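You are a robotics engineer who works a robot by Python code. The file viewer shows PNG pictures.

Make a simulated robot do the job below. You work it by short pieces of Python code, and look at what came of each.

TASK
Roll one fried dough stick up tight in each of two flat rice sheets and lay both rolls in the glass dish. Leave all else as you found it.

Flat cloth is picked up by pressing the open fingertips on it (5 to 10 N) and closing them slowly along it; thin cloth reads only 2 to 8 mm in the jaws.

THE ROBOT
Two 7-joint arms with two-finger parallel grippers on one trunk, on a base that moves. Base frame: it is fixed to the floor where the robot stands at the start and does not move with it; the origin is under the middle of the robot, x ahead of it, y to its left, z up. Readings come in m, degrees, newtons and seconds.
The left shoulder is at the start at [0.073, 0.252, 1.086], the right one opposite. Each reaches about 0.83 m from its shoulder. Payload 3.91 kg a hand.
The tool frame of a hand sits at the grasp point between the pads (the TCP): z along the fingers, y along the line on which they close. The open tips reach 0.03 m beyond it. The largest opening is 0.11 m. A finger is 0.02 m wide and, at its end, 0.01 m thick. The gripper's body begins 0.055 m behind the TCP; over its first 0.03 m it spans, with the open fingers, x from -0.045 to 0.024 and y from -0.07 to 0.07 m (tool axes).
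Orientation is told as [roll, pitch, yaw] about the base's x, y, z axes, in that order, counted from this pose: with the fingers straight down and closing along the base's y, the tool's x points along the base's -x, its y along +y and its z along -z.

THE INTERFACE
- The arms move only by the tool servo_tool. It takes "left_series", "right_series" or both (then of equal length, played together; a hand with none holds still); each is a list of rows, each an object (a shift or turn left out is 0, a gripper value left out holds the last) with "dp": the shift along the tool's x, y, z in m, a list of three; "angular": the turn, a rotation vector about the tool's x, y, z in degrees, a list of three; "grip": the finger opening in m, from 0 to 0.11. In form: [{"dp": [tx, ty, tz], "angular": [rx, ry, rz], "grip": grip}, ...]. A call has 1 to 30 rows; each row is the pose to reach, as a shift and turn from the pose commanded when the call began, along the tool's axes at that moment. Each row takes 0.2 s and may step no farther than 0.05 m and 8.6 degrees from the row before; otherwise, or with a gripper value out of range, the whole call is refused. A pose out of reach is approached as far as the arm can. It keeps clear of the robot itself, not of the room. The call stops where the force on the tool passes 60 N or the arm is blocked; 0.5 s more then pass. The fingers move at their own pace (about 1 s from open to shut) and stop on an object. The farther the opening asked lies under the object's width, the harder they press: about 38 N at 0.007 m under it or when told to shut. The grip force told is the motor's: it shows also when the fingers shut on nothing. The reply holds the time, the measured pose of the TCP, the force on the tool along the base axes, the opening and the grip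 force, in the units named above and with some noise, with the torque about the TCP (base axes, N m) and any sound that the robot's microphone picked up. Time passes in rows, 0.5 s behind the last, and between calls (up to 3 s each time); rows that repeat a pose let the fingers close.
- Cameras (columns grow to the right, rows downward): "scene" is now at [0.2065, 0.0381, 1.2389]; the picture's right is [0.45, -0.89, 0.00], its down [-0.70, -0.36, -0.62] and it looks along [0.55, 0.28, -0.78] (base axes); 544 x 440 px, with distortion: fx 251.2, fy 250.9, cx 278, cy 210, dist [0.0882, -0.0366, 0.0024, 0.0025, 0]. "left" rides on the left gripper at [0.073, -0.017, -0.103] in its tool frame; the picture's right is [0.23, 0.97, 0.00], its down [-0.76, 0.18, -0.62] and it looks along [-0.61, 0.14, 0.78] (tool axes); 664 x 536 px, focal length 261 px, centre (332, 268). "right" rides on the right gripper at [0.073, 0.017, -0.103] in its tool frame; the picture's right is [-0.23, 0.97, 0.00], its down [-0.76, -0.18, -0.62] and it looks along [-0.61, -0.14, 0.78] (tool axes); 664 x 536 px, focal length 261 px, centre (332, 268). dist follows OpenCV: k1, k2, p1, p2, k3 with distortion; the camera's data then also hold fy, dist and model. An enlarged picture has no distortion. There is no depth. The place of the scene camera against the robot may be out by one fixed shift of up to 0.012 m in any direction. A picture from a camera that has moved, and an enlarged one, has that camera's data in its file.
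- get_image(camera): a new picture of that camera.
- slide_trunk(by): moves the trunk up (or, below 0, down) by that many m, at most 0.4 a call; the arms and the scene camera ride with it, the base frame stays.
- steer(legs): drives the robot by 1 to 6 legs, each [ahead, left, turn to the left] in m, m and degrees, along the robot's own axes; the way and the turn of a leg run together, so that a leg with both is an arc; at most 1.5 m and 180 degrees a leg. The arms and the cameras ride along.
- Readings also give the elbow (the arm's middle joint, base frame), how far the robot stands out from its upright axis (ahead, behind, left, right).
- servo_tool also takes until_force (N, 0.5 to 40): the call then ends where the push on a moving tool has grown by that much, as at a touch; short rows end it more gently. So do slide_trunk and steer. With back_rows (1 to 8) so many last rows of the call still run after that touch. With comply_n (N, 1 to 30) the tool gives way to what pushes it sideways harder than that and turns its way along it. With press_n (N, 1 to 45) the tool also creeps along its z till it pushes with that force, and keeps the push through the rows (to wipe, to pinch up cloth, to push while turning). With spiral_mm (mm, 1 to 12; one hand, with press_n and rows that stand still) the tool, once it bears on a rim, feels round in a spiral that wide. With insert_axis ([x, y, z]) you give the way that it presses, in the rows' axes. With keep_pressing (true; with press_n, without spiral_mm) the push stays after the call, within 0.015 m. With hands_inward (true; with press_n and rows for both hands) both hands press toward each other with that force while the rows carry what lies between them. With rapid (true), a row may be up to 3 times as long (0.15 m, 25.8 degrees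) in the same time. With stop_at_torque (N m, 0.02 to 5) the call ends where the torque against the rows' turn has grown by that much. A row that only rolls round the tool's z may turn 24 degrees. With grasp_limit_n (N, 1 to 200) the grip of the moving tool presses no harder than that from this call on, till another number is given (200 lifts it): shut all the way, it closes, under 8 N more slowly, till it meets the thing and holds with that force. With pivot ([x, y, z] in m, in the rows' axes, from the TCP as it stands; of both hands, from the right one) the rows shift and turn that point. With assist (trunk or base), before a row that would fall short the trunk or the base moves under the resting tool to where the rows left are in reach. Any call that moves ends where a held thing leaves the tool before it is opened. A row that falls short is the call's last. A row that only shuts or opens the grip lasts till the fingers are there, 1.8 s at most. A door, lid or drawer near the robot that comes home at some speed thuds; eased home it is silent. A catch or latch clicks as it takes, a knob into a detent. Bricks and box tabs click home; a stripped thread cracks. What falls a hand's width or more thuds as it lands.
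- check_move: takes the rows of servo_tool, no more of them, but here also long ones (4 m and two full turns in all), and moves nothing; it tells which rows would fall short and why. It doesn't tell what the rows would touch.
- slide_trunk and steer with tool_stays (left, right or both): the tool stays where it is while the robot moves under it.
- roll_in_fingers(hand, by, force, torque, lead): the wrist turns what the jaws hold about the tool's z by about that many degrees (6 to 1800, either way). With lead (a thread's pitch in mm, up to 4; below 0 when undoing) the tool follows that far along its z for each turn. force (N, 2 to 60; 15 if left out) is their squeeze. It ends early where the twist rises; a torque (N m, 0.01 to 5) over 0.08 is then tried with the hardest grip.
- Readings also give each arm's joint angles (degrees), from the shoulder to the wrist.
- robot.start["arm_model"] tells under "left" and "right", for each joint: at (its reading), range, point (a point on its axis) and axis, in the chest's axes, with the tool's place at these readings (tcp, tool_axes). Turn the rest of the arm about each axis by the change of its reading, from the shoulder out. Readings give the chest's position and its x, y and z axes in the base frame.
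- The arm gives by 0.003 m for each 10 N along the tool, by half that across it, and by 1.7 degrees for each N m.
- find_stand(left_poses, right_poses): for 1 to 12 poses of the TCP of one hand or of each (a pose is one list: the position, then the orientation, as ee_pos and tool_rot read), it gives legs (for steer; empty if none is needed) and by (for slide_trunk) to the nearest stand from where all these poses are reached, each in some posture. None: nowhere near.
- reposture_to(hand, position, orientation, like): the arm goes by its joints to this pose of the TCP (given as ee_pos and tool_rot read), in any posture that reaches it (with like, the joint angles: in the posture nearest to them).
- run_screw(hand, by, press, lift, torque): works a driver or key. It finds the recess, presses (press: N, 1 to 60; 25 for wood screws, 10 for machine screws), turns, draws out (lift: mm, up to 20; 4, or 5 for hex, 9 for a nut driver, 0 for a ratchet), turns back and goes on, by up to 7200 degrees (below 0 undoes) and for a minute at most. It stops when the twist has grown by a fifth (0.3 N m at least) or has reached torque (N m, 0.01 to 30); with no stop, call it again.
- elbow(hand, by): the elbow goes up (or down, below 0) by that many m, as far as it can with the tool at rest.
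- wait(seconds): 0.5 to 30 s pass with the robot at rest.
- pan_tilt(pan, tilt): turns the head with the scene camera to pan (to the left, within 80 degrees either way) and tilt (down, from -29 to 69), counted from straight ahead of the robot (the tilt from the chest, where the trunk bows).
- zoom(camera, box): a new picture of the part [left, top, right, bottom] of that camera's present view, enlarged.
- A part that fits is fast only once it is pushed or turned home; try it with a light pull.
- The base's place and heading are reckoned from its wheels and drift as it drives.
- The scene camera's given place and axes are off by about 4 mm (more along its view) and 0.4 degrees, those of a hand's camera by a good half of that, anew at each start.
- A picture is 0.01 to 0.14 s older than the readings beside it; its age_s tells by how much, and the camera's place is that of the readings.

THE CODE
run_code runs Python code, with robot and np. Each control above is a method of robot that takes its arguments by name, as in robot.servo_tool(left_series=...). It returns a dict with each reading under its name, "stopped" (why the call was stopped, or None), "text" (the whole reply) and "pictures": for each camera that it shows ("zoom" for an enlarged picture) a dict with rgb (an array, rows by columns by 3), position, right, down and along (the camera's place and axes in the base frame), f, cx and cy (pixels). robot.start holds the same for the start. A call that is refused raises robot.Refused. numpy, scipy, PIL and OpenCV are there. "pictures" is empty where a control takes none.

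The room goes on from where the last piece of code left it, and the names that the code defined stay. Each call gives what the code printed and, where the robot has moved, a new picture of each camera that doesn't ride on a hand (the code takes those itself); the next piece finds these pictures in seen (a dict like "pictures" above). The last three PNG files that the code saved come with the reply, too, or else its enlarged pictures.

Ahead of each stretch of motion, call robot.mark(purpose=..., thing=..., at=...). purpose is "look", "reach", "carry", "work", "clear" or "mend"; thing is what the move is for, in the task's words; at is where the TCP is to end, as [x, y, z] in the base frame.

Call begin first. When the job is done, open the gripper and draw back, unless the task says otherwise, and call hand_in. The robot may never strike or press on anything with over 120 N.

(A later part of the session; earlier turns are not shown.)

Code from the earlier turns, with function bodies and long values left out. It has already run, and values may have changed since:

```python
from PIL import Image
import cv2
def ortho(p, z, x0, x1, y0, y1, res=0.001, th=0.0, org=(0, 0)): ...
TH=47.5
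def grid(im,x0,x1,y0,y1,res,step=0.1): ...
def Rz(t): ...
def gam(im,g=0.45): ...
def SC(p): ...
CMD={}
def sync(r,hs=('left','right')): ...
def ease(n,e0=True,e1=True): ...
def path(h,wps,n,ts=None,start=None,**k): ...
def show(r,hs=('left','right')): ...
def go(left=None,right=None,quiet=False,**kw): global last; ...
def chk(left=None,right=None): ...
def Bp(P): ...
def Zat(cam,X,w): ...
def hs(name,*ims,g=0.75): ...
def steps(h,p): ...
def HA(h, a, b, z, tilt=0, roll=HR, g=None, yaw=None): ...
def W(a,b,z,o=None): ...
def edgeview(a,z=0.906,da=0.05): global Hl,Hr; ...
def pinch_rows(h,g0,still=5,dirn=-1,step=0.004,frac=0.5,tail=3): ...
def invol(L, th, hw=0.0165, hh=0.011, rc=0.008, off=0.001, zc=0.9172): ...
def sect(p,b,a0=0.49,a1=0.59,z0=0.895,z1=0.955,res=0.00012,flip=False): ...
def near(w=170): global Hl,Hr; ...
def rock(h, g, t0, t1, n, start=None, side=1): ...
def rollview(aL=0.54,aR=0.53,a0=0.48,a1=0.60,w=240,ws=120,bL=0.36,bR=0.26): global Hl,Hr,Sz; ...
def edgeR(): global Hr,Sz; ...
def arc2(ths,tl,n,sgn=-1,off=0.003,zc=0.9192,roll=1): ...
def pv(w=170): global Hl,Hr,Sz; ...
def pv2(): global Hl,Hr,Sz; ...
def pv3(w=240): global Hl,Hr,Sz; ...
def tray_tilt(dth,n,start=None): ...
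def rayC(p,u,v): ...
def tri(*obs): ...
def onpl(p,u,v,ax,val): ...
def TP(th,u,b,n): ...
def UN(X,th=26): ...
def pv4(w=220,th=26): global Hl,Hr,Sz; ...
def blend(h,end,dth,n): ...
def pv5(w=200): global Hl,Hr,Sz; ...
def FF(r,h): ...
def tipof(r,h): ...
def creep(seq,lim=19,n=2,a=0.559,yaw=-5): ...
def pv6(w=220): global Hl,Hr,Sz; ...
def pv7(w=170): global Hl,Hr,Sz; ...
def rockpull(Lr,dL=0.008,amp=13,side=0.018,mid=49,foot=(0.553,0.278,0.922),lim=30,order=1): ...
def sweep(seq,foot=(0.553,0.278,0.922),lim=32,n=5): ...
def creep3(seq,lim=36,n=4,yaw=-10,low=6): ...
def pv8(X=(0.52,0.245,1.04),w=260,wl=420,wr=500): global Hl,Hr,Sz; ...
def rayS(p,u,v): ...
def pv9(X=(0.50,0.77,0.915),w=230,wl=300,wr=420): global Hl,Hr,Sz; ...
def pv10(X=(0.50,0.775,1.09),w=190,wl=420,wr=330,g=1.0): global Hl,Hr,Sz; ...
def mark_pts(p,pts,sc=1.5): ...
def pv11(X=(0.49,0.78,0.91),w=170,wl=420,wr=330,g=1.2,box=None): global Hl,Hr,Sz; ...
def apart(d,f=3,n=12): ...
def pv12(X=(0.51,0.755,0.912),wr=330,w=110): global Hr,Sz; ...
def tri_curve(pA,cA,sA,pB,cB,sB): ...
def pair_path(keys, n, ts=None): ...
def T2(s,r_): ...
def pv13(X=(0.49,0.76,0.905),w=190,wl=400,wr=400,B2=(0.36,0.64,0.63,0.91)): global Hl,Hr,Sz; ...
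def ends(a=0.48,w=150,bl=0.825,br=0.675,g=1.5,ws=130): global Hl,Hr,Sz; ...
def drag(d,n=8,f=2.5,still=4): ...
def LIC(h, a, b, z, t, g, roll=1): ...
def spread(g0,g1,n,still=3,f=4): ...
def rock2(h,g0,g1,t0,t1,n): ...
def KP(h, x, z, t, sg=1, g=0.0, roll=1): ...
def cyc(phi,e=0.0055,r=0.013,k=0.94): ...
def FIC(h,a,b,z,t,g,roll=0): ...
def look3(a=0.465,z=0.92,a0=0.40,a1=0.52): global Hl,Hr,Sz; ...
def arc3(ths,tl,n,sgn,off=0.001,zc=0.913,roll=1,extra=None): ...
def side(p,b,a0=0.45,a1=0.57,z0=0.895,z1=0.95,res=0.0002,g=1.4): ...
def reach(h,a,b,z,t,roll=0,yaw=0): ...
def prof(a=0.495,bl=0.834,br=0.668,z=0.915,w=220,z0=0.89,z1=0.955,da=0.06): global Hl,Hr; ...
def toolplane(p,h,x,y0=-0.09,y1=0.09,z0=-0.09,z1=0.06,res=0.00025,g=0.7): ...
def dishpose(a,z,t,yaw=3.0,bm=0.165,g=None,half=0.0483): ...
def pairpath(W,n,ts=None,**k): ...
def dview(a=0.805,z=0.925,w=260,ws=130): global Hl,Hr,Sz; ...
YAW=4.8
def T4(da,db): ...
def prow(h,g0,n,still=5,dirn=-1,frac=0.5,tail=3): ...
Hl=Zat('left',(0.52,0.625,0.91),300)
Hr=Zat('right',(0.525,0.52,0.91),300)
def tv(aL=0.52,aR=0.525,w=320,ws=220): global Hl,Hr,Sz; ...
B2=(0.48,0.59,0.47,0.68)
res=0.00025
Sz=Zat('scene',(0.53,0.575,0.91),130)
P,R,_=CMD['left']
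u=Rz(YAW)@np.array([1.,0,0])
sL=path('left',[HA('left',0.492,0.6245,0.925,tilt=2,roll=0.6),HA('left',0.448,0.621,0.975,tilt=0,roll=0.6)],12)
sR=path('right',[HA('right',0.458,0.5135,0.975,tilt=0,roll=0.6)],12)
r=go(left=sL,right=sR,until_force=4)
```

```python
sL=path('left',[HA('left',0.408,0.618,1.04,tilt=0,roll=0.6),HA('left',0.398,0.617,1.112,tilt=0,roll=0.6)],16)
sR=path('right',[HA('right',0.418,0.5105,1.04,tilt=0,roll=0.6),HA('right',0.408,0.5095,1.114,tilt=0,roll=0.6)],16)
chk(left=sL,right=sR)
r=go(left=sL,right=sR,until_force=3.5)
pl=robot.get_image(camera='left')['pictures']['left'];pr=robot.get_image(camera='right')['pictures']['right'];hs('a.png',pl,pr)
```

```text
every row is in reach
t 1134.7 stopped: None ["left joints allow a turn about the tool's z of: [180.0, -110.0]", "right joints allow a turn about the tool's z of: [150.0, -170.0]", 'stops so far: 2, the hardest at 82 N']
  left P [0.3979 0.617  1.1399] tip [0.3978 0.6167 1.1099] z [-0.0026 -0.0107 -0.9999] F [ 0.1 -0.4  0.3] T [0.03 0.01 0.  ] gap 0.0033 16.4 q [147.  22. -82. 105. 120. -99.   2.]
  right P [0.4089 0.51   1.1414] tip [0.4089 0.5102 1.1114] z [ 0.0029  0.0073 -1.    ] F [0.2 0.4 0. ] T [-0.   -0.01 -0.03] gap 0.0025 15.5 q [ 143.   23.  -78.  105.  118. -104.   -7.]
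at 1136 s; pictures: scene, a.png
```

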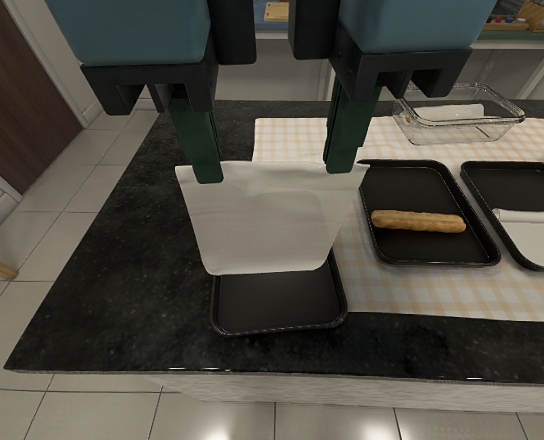

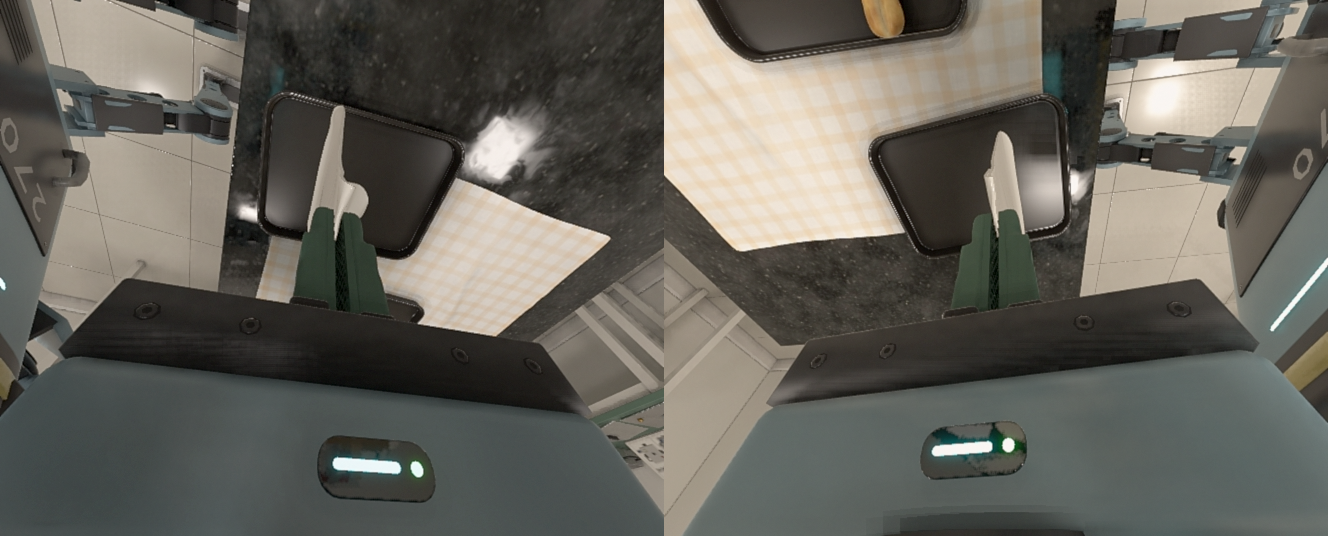

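```python
robot.mark(purpose='carry',thing='second rice sheet to the bare counter',at=Bp([0.40,0.772,1.14]))
r=robot.steer(legs=[[-0.003,0.205,0.0]]);last=r;sync(r);show(r)
print([l for l in r['text'].split('\n') if l.startswith(('robot x'))])
ps=SC(robot.get_image(camera='scene')['pictures']['scene'])
pl=robot.get_image(camera='left')['pictures']['left'];pr=robot.get_image(camera='right')['pictures']['right'];hs('a.png',pl,pr)
B2=(0.26,0.70,0.58,0.98);res=0.0007
Image.fromarray(np.hstack([grid(gam(ortho(p,0.90,*B2,res,TH),0.7),*B2,res,0.04) for p in (pl,ps)])).save('o.png')
```

```text
t 1138.9 stopped: None ['stops so far: 2, the hardest at 82 N']
  left P [0.3946 0.8192 1.1399] tip [0.3945 0.819  1.1099] z [-0.0028 -0.009  -1.    ] F [ 0.1  0.6 -0.2] T [-0.01  0.01 -0.01] gap 0.0033 15.8 q [147.  22. -82. 105. 120. -99.   2.]
  right P [0.403  0.7116 1.1413] tip [0.4031 0.7118 1.1113] z [ 0.0029  0.0073 -1.    ] F [-0.1 -0.2 -0.5] T [0.01 0.02 0.01] gap 0.0025 15.9 q [ 143.   23.  -78.  105.  118. -104.   -7.]
['robot x, y, heading: [-0.5682, 0.5243, 47.6]']
at 1140 s; pictures: scene, a.png, o.png
```

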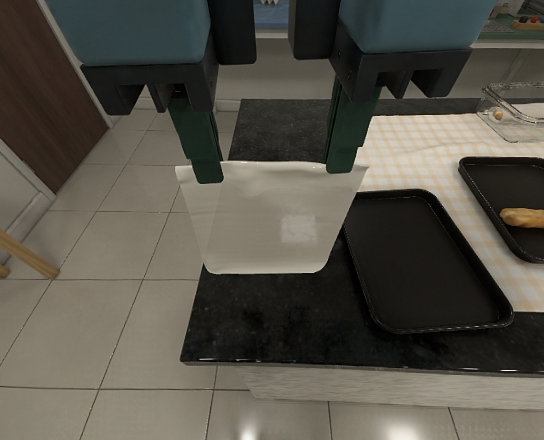

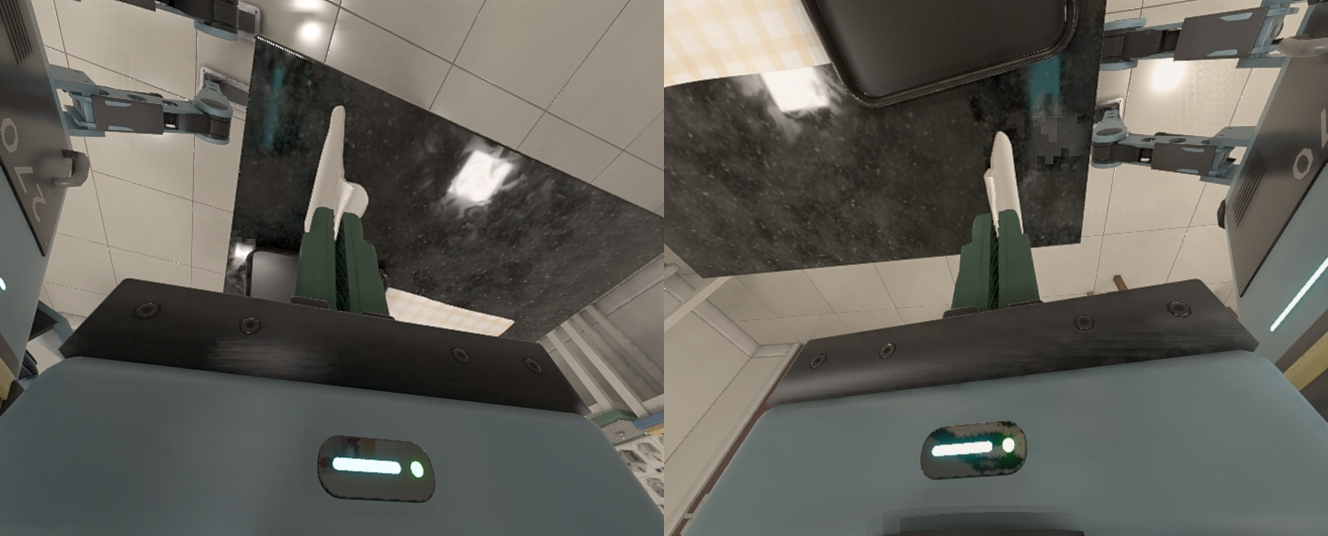

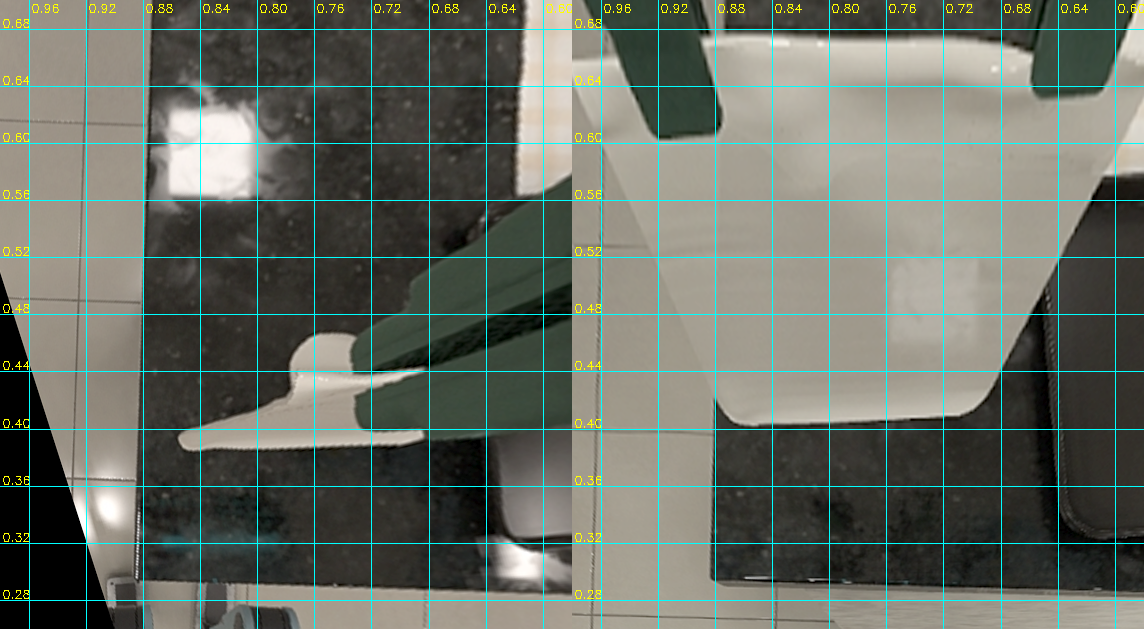

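```python
YAW=0.0
W=[(0.366,1.078),(0.378,1.05),(0.438,0.995),(0.493,0.945)]
sL=path('left',[HA('left',a,0.819,z,tilt=0,roll=0.6) for a,z in W],24)
sR=path('right',[HA('right',a+d,0.7113,z+e,tilt=0,roll=0.6) for (a,z),d,e in zip(W,(0.001,0.002,0.004,0.005),(0.004,0.003,0.001,0))],24)
print(steps('left',sL));chk(left=sL,right=sR)
robot.mark(purpose='carry',thing='second rice sheet flat on the bare counter',at=Bp([0.495,0.765,0.975]))
r=go(left=sL,right=sR)
pv13(X=(0.47,0.765,0.905),w=220,wl=420,wr=420,B2=(0.32,0.60,0.63,0.91))
```

```text
(np.float64(0.01405442874850227), np.float64(1.1451844919099161))
every row is in reach
t 1144.9 stopped: None ["left joints allow a turn about the tool's z of: [160.0, -190.0]", "right joints allow a turn about the tool's z of: [190.0, -150.0]", 'stops so far: 2, the hardest at 82 N']
  left P [0.4918 0.8205 0.9746] tip [0.4918 0.8203 0.9446] z [ 0.    -0.007 -1.   ] F [ 0.2 -0.6 -0.3] T [ 0.05 -0.02  0.02] gap 0.0033 16.3 q [130.  21. -94.  98. 100. -88. -13.]
  right P [0.5001 0.7116 0.9755] tip [0.5001 0.7121 0.9455] z [-0.0018  0.0157 -0.9999] F [-0.   0.5 -0.2] T [ 0.03  0.03 -0.02] gap 0.0025 16.2 q [127.  23. -91.  98.  98. -91. -15.]
at 1145 s; pictures: scene, a.png, b.png, o.png
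```

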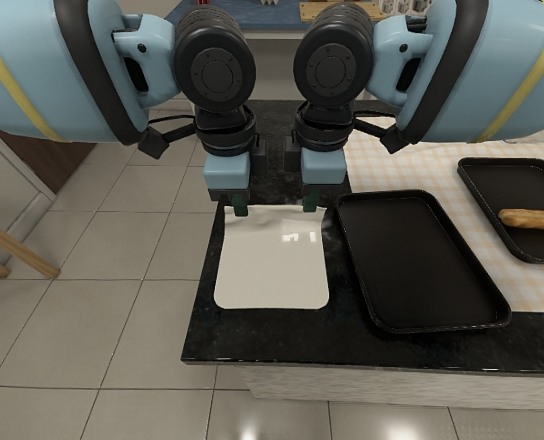

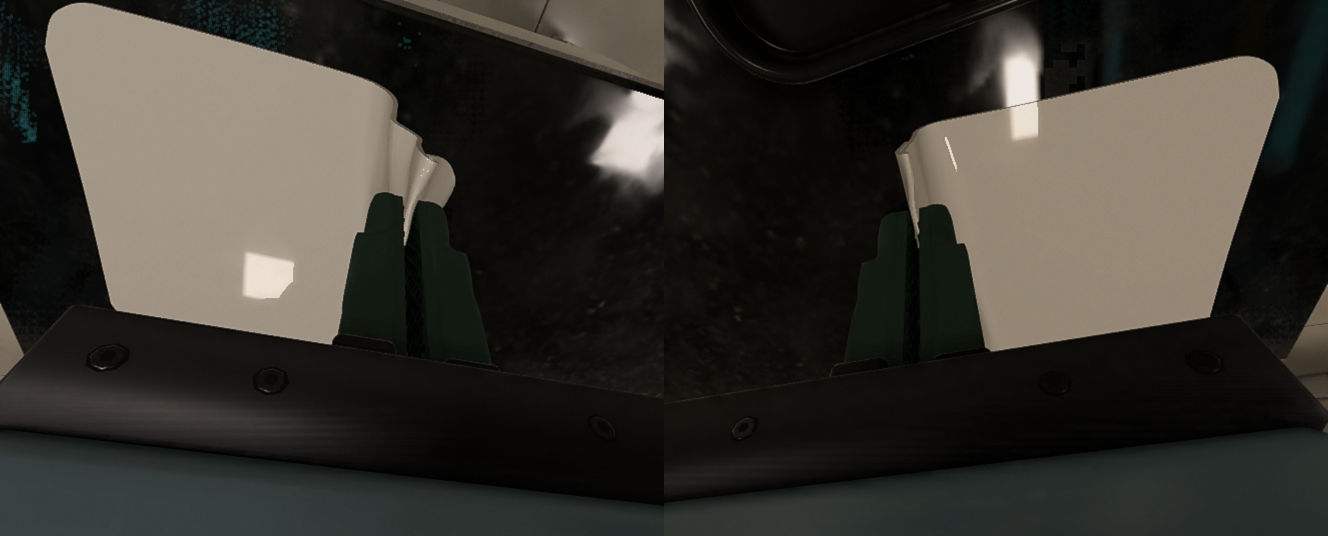

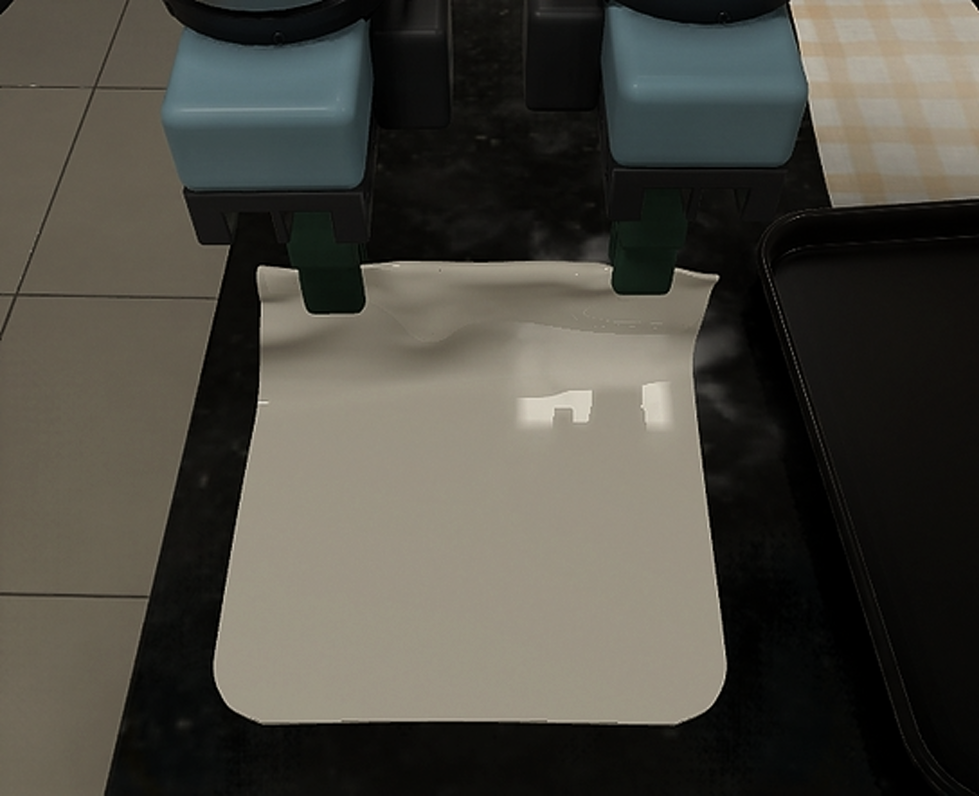

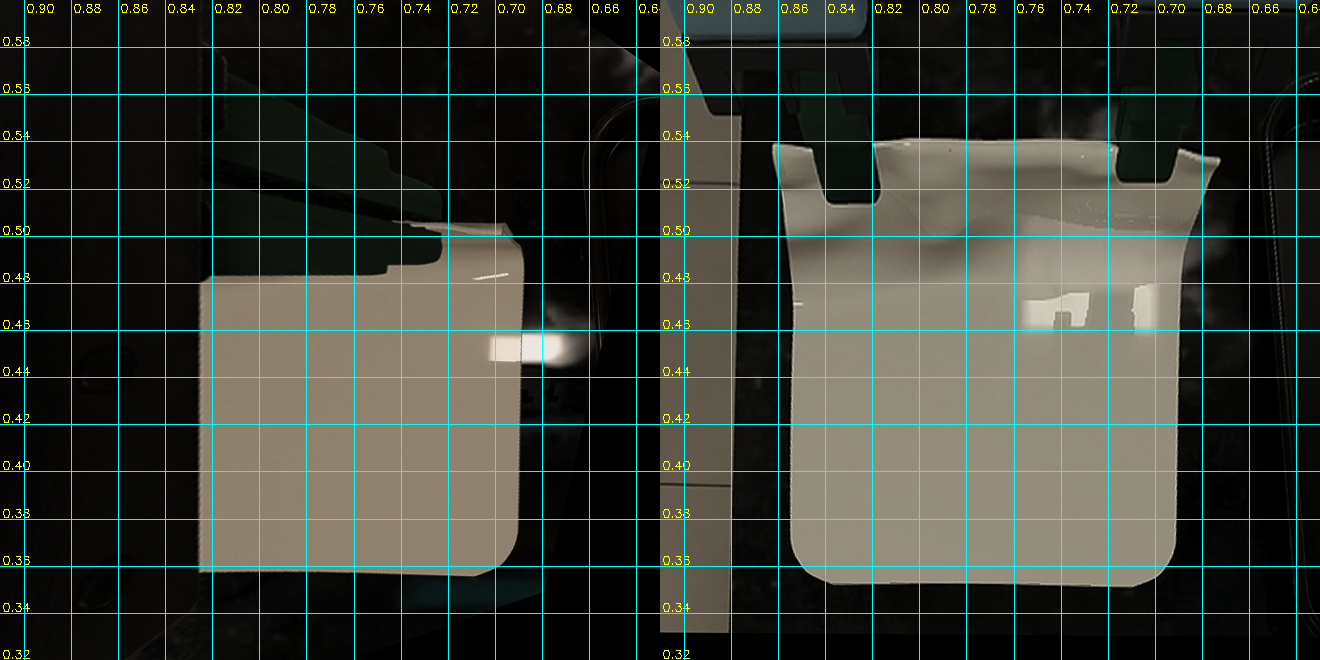

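```python
sL=path('left',[HA('left',0.516,0.819,0.938,tilt=-18,roll=0.6)],7)
sR=path('right',[HA('right',0.524,0.7113,0.938,tilt=-18,roll=0.6)],7)
r=go(left=sL,right=sR)
def sv(a=0.52,w=260,z=0.92,bl=0.850,br=0.688):
    global Hl,Hr,Sz
    Hl=Zat('left',(a,0.83,z),w);Hr=Zat('right',(a,0.705,z),w);hs('a.png',Hl,Hr,g=1.2)
    Image.fromarray(np.hstack([side(Hl,bl,a-0.06,a+0.06,0.89,0.96,g=1.2),side(Hr,br,a-0.06,a+0.06,0.89,0.96,g=1.2)])).save('o.png')
    Sz=Zat('scene',(a-0.03,0.77,0.91),170);hs('b.png',cv2.resize(Sz['rgb'],None,fx=1.6,fy=1.6,interpolation=cv2.INTER_CUBIC),g=1.2)
sv()
```

```text
t 1146.9 stopped: None ["left joints allow a turn about the tool's z of: [170.0, -160.0]", "right joints allow a turn about the tool's z of: [180.0, -160.0]", 'stops so far: 2, the hardest at 82 N']
  left P [0.5059 0.8204 0.9654] tip [0.5151 0.82   0.9369] z [ 0.309  -0.0122 -0.951 ] F [-0.1  0.3 -0.6] T [ 0.02 -0.01 -0.04] gap 0.0033 16.1 q [132.  22. -98. 108.  82. -81.  -3.]
  right P [0.5163 0.7116 0.9667] tip [0.5255 0.7119 0.9381] z [ 0.3056  0.0121 -0.9521] F [-0.9  0.1  0.2] T [ 0.02  0.03 -0.01] gap 0.002 15.1 q [128.  25. -94. 108.  80. -84.  -6.]
at 1147 s; pictures: scene, a.png, o.png, b.png
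```

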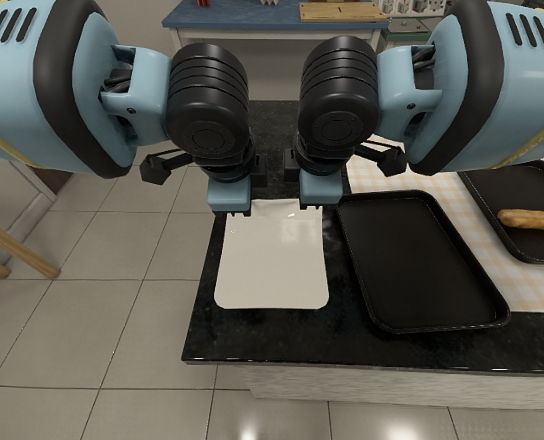

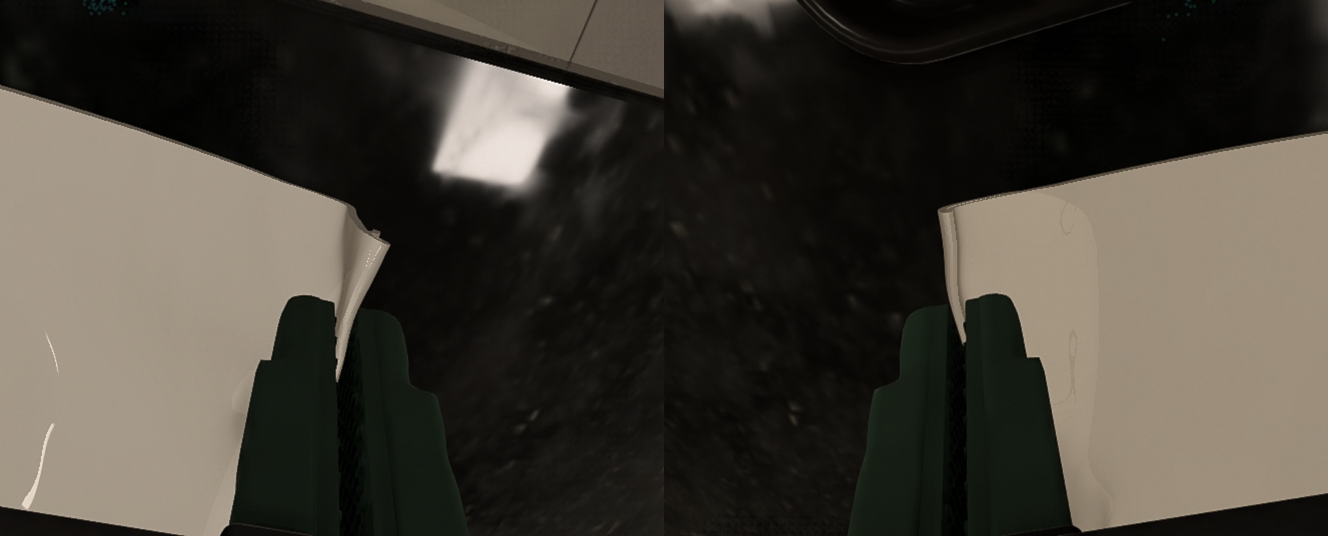

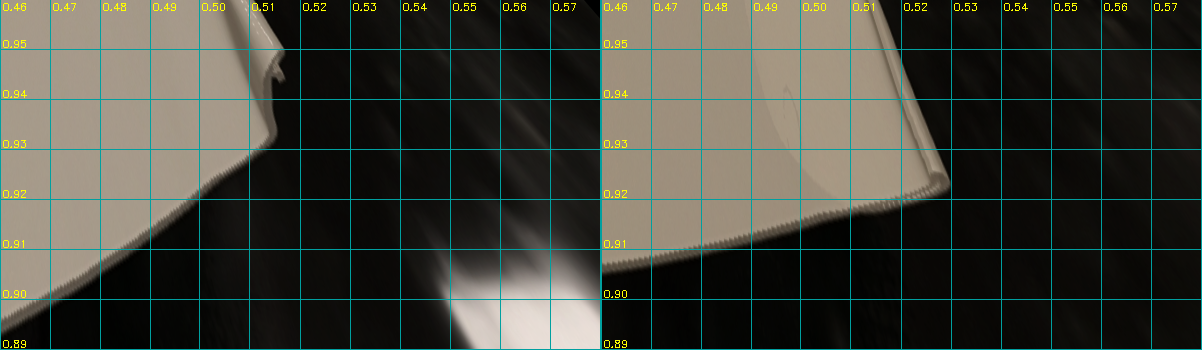

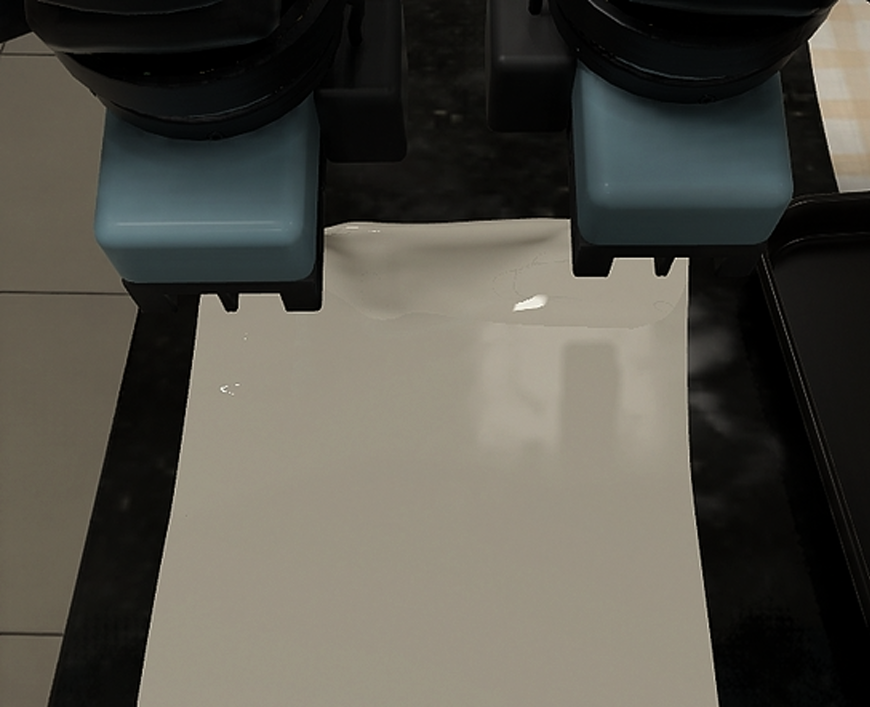

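```python
A=Zat('right',(0.512,0.70,0.925),120);B=Zat('left',(0.51,0.835,0.94),130)
def st(p,lo=0.35,hi=0.8):
    im=p['rgb'].astype(float)/255;return (np.clip((im-lo)/(hi-lo),0,1)*255).astype(np.uint8)
hs('a.png',B,A,g=1.0)
Sz=Zat('scene',(0.50,0.77,0.92),110);Hr=Zat('right',(0.50,0.74,0.92),260)
Image.fromarray(np.hstack([cv2.resize(st(Sz,0.45,0.75),(680,550)),cv2.resize(st(Hr,0.5,0.8),(680,550))])).save('b.png')
```

```text
at 1147 s; pictures: a.png, b.png
```

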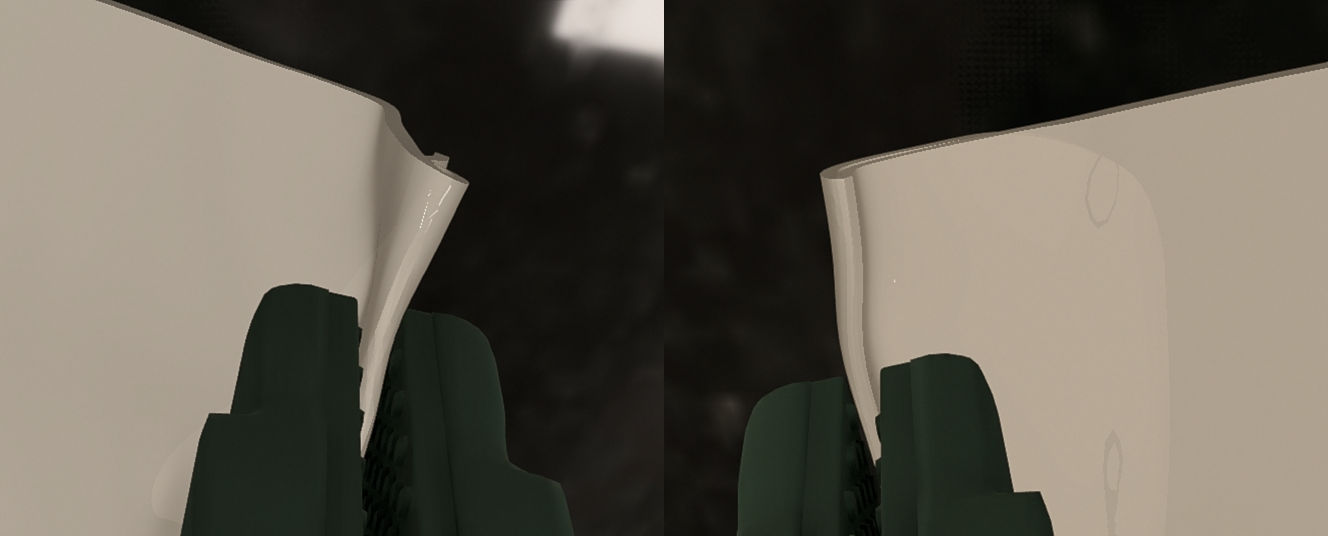

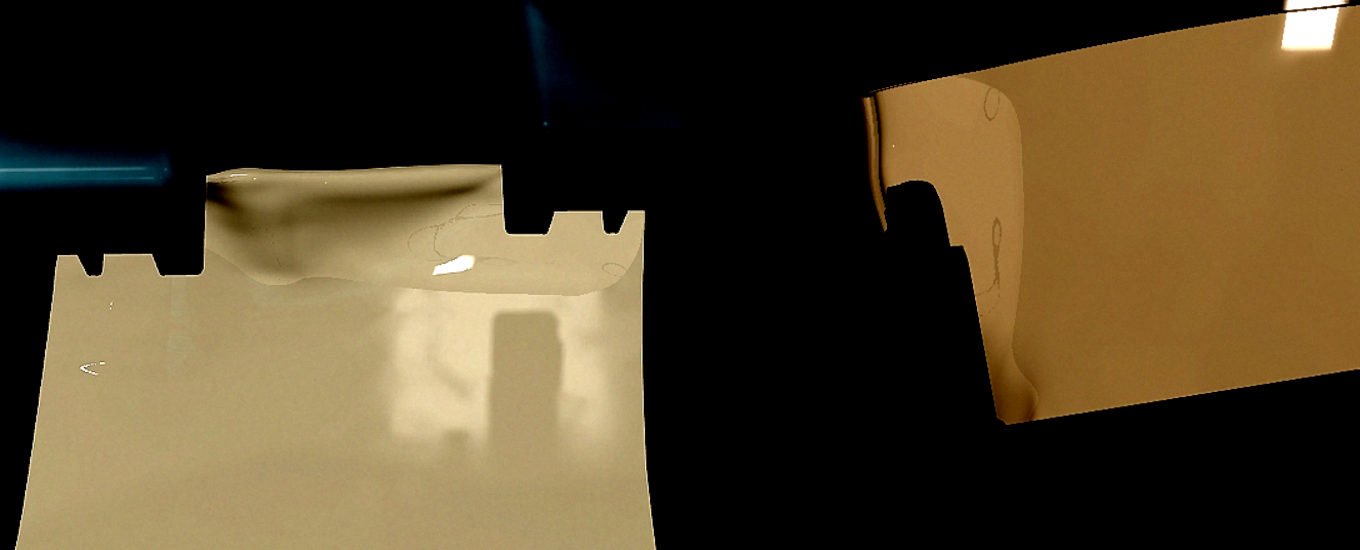

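```python
sL=path('left',[HA('left',0.524,0.820,0.922,tilt=-16,roll=0.6),HA('left',0.521,0.820,0.913,tilt=-10,roll=0.6),HA('left',0.513,0.820,0.9075,tilt=-4,roll=0.6)],12)
sR=path('right',[HA('right',0.532,0.7113,0.922,tilt=-14,roll=0.6),HA('right',0.533,0.7113,0.914,tilt=-8,roll=0.6),HA('right',0.533,0.7113,0.9085,tilt=-3,roll=0.6)],12)
robot.mark(purpose='carry',thing='second rice sheet flat on the bare counter',at=Bp([0.52,0.765,0.937]))
r=go(left=sL,right=sR)
sv(z=0.91)
```

```text
t 1149.7 stopped: None ["left joints allow a turn about the tool's z of: [150.0, -180.0]", "right joints allow a turn about the tool's z of: [190.0, -150.0]", 'stops so far: 2, the hardest at 82 N']
  left P [0.5102 0.8219 0.9378] tip [0.5124 0.8216 0.9079] z [ 0.0732 -0.0106 -0.9973] F [-0.6  0.   0.4] T [-0.02 -0.03  0.05] gap 0.0033 16.3 q [126.  21. -97.  98.  93. -83. -13.]
  right P [0.5334 0.7115 0.938 ] tip [0.535  0.7117 0.908 ] z [ 0.054   0.009  -0.9985] F [0.5 0.  0.4] T [-0.   -0.03  0.01] gap 0.002 15.2 q [123.  21. -92.  93.  91. -87. -18.]
at 1150 s; pictures: scene, a.png, o.png, b.png
```

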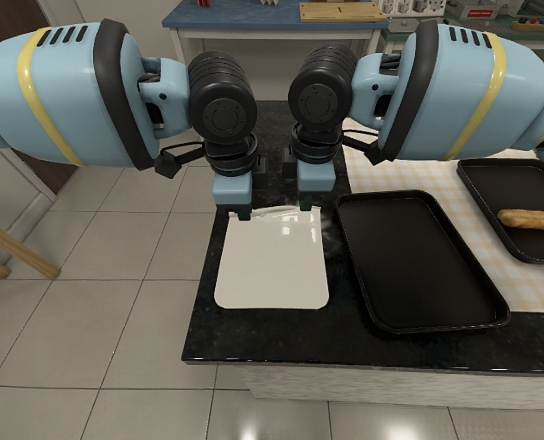

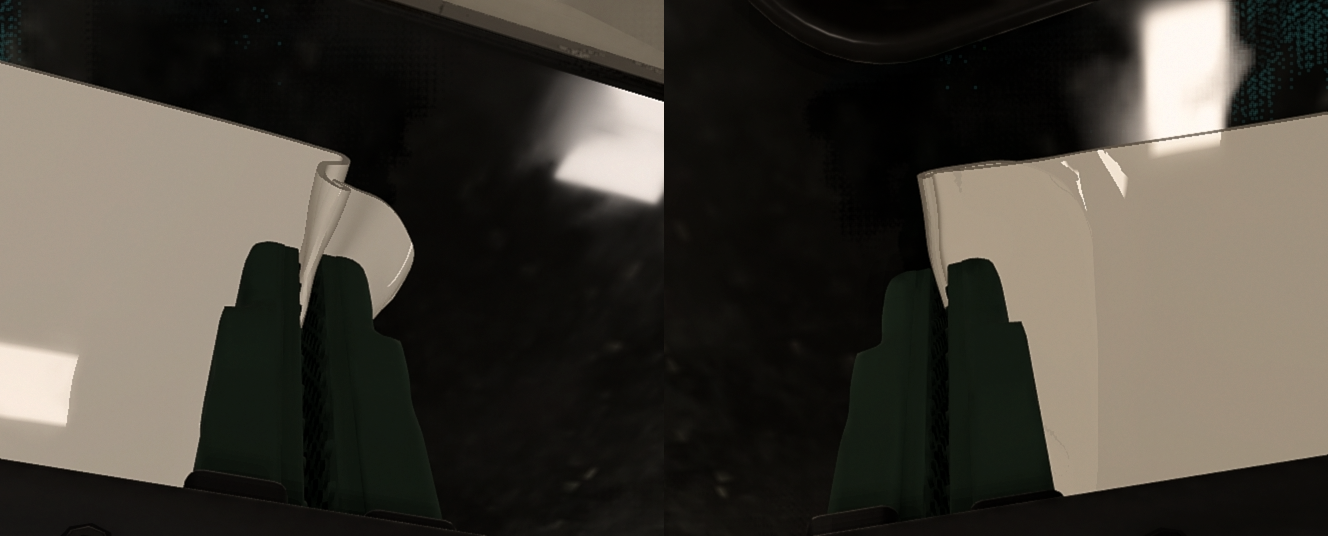

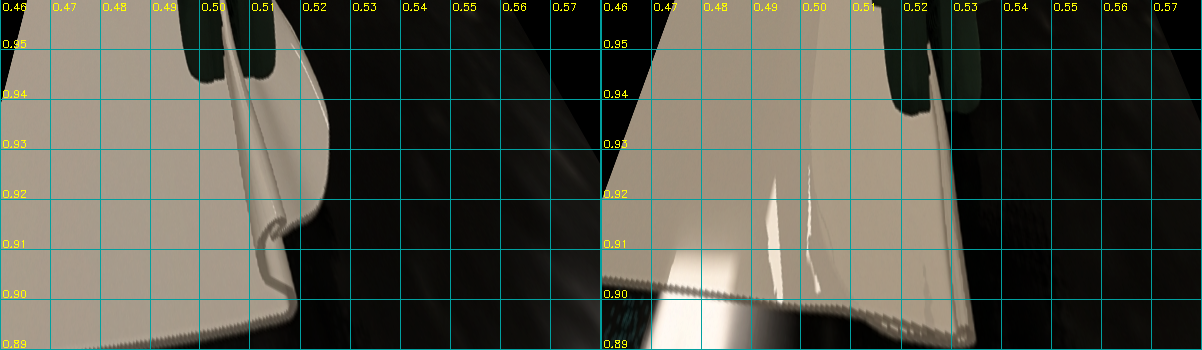

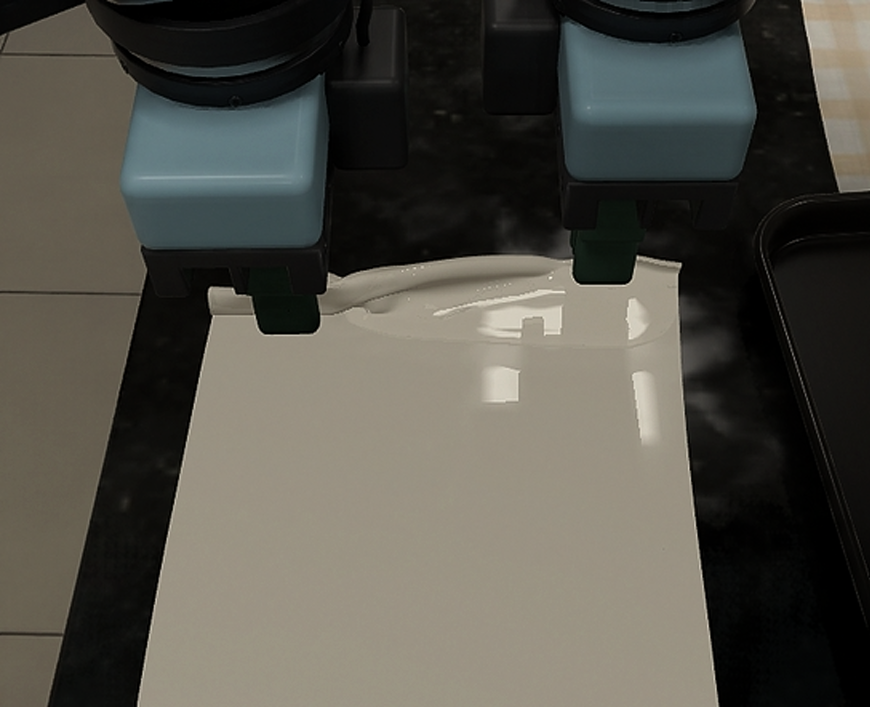

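```python
robot.mark(purpose='mend',thing='smooth the folded end of the second rice sheet',at=Bp([0.535,0.821,0.931]))
sL=path('left',[HA('left',0.516,0.821,0.9025,tilt=1.0,roll=0.3)],5)
P,R,_=CMD['right']
sR=[(P+np.array([0,0,-0.002]),R,0.0),(P+np.array([0.002,0,-0.002]),R,0.012),(P+np.array([0.002,0,0.0]),R,0.02),(P+np.array([0.002,0,0.008]),R,0.02),(P+np.array([0.002,0,0.02]),R,0.02)]
r=go(left=sL,right=sR)
def spr(h,g0,g1,n,still=4,f=6,fix=-1):
    P,R,_=CMD[h];y=R[:,1]*np.sign(R[0,1]);y=y*np.array([1,1,0]);out=[(P,R,None)]*still
    for i in range(1,n+1):
        g=g0+(g1-g0)*i/n;out.append((P-fix*y*(g-g0)/2,R,g))
    return go(**{h:out+[out[-1]]},press_n=f)
r=spr('left',0.003,0.043,10)
sv(z=0.91,w=300)
```

```text
t 1151.1 stopped: None ["left joints allow a turn about the tool's z of: [150.0, -190.0]", "right joints allow a turn about the tool's z of: [130.0, -150.0]", 'stops so far: 2, the hardest at 82 N']
  left P [0.5154 0.823  0.934 ] tip [0.515  0.8229 0.904 ] z [-0.014  -0.0053 -0.9999] F [-0.9 -0.2  3.4] T [0.   0.   0.02] gap 0.0033 15.6 q [125.  19. -96.  92.  97. -86. -18.]
  right P [0.534  0.7133 0.9586] tip [0.5356 0.7136 0.9286] z [ 0.054   0.009  -0.9985] F [-0.8  0.   0.4] T [-0.01  0.01 -0.01] gap 0.0204 0.1 q [124.  21. -91.  92.  92. -89. -19.]
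t 1154.3 stopped: None ["left joints allow a turn about the tool's z of: [150.0, -190.0]", 'stops so far: 2, the hardest at 82 N']
  left P [0.5348 0.823  0.9325] tip [0.5344 0.8228 0.9025] z [-0.014  -0.0087 -0.9999] F [-1.6 -0.9  5.7] T [-0.02 -0.11  0.  ] gap 0.0428 0.0 q [124.  18. -96.  87.  96. -86. -21.]
at 1154 s; pictures: scene, a.png, o.png, b.png
```

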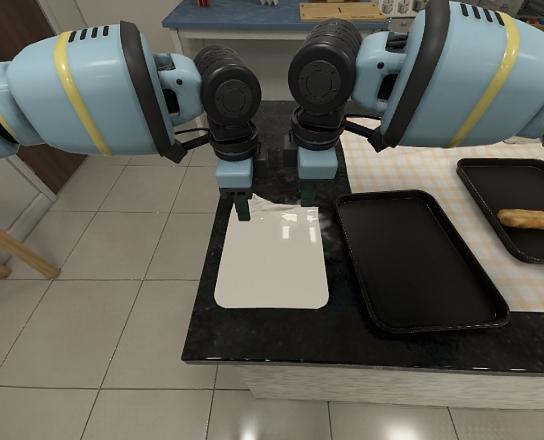

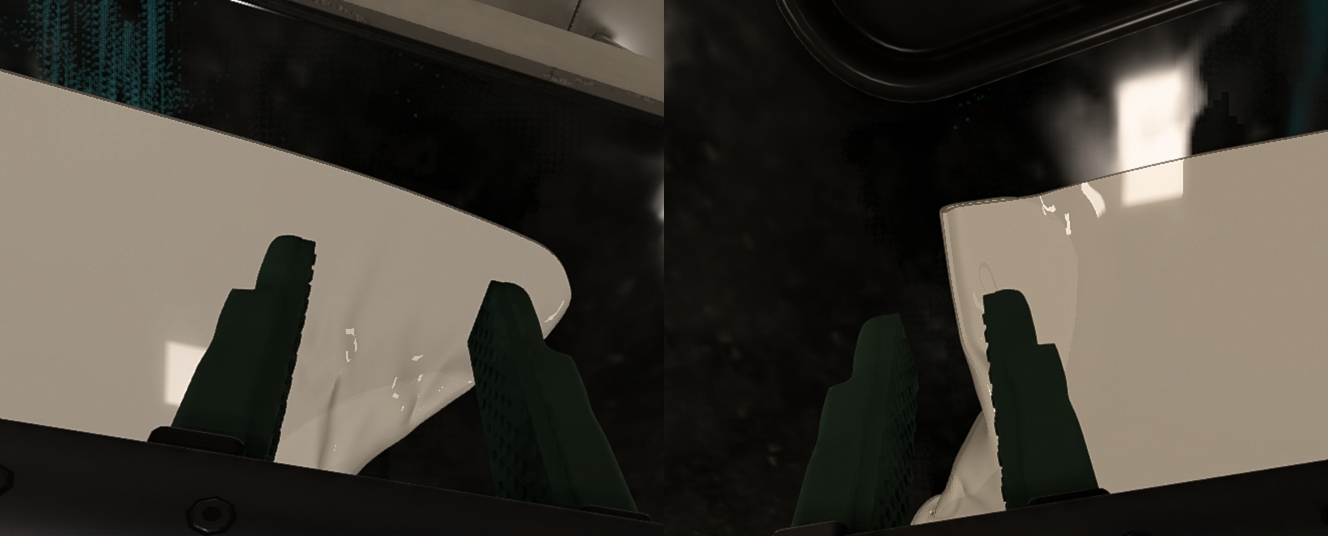

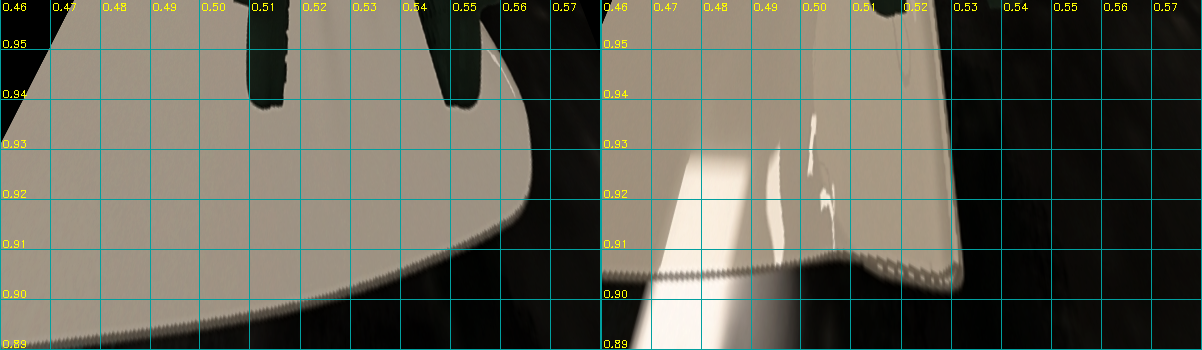

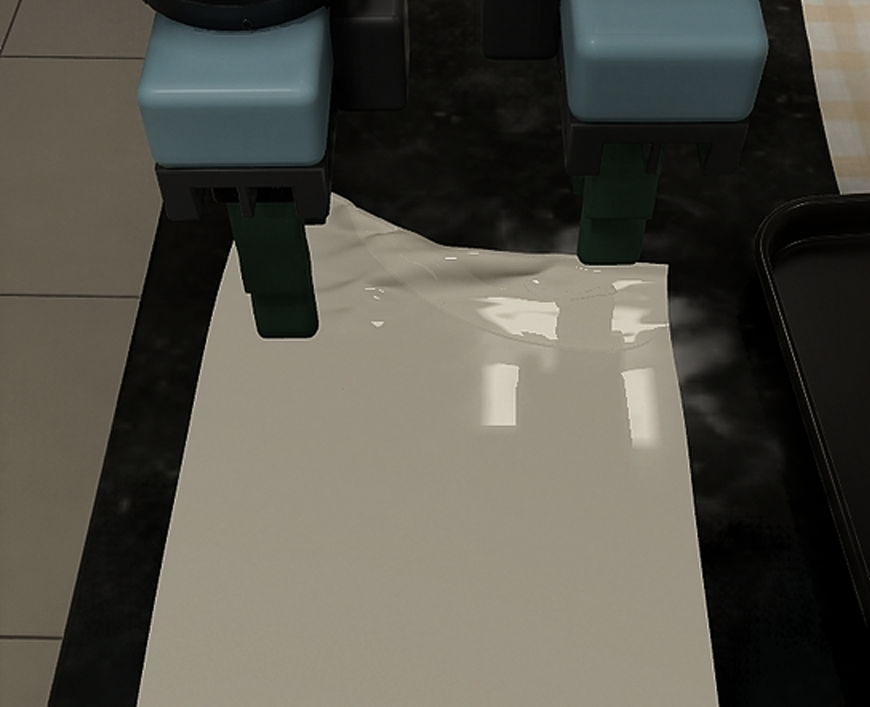

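```python
def stx(p,lo,hi,z=0.903,B=(0.44,0.60,0.66,0.88),res=0.0003,step=0.02):
    im=ortho(p,z,*B,res,TH).astype(float)/255;im=(np.clip((im-lo)/(hi-lo),0,1)*255).astype(np.uint8)
    return grid(im,*B,res,step)
sR=path('right',[HA('right',0.523,0.7175,0.915,tilt=0,roll=0.3,g=0.0),HA('right',0.522,0.7175,0.904,tilt=0,roll=0.3,g=0.0)],5)
sR=[(p,q,0.0) for p,q,g in sR]
r=go(right=sR)
P,R,_=CMD['right']
r=go(right=[(P,R,None)]*4+[(P+np.array([-0.022*s,0,0]),R,None) for s in ease(7)],press_n=6)
sv(z=0.91,w=300)
Image.fromarray(np.hstack([stx(Hr,0.45,0.78),stx(Sz,0.45,0.75)])).save('o.png')
```

```text
t 1155.6 stopped: None ["right joints allow a turn about the tool's z of: [150.0, -150.0]", 'stops so far: 2, the hardest at 82 N']
  right P [0.5222 0.7188 0.9336] tip [0.5221 0.7191 0.9036] z [-0.0018  0.0087 -1.    ] F [ 0.5 -0.1  0. ] T [0.   0.01 0.02] gap 0.0 29.6 q [123.  20. -93.  92.  94. -88. -18.]
t 1158.4 stopped: None ["right joints allow a turn about the tool's z of: [210.0, -150.0]", 'stops so far: 2, the hardest at 82 N']
  right P [0.5018 0.7184 0.933 ] tip [0.5018 0.7186 0.903 ] z [ 0.0017  0.007  -1.    ] F [ 2.8 -1.1  5.1] T [-0.   -0.04 -0.01] gap 0.0 29.0 q [123.  22. -92.  97.  93. -88. -14.]
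at 1158 s; pictures: scene, a.png, b.png, o.png
```

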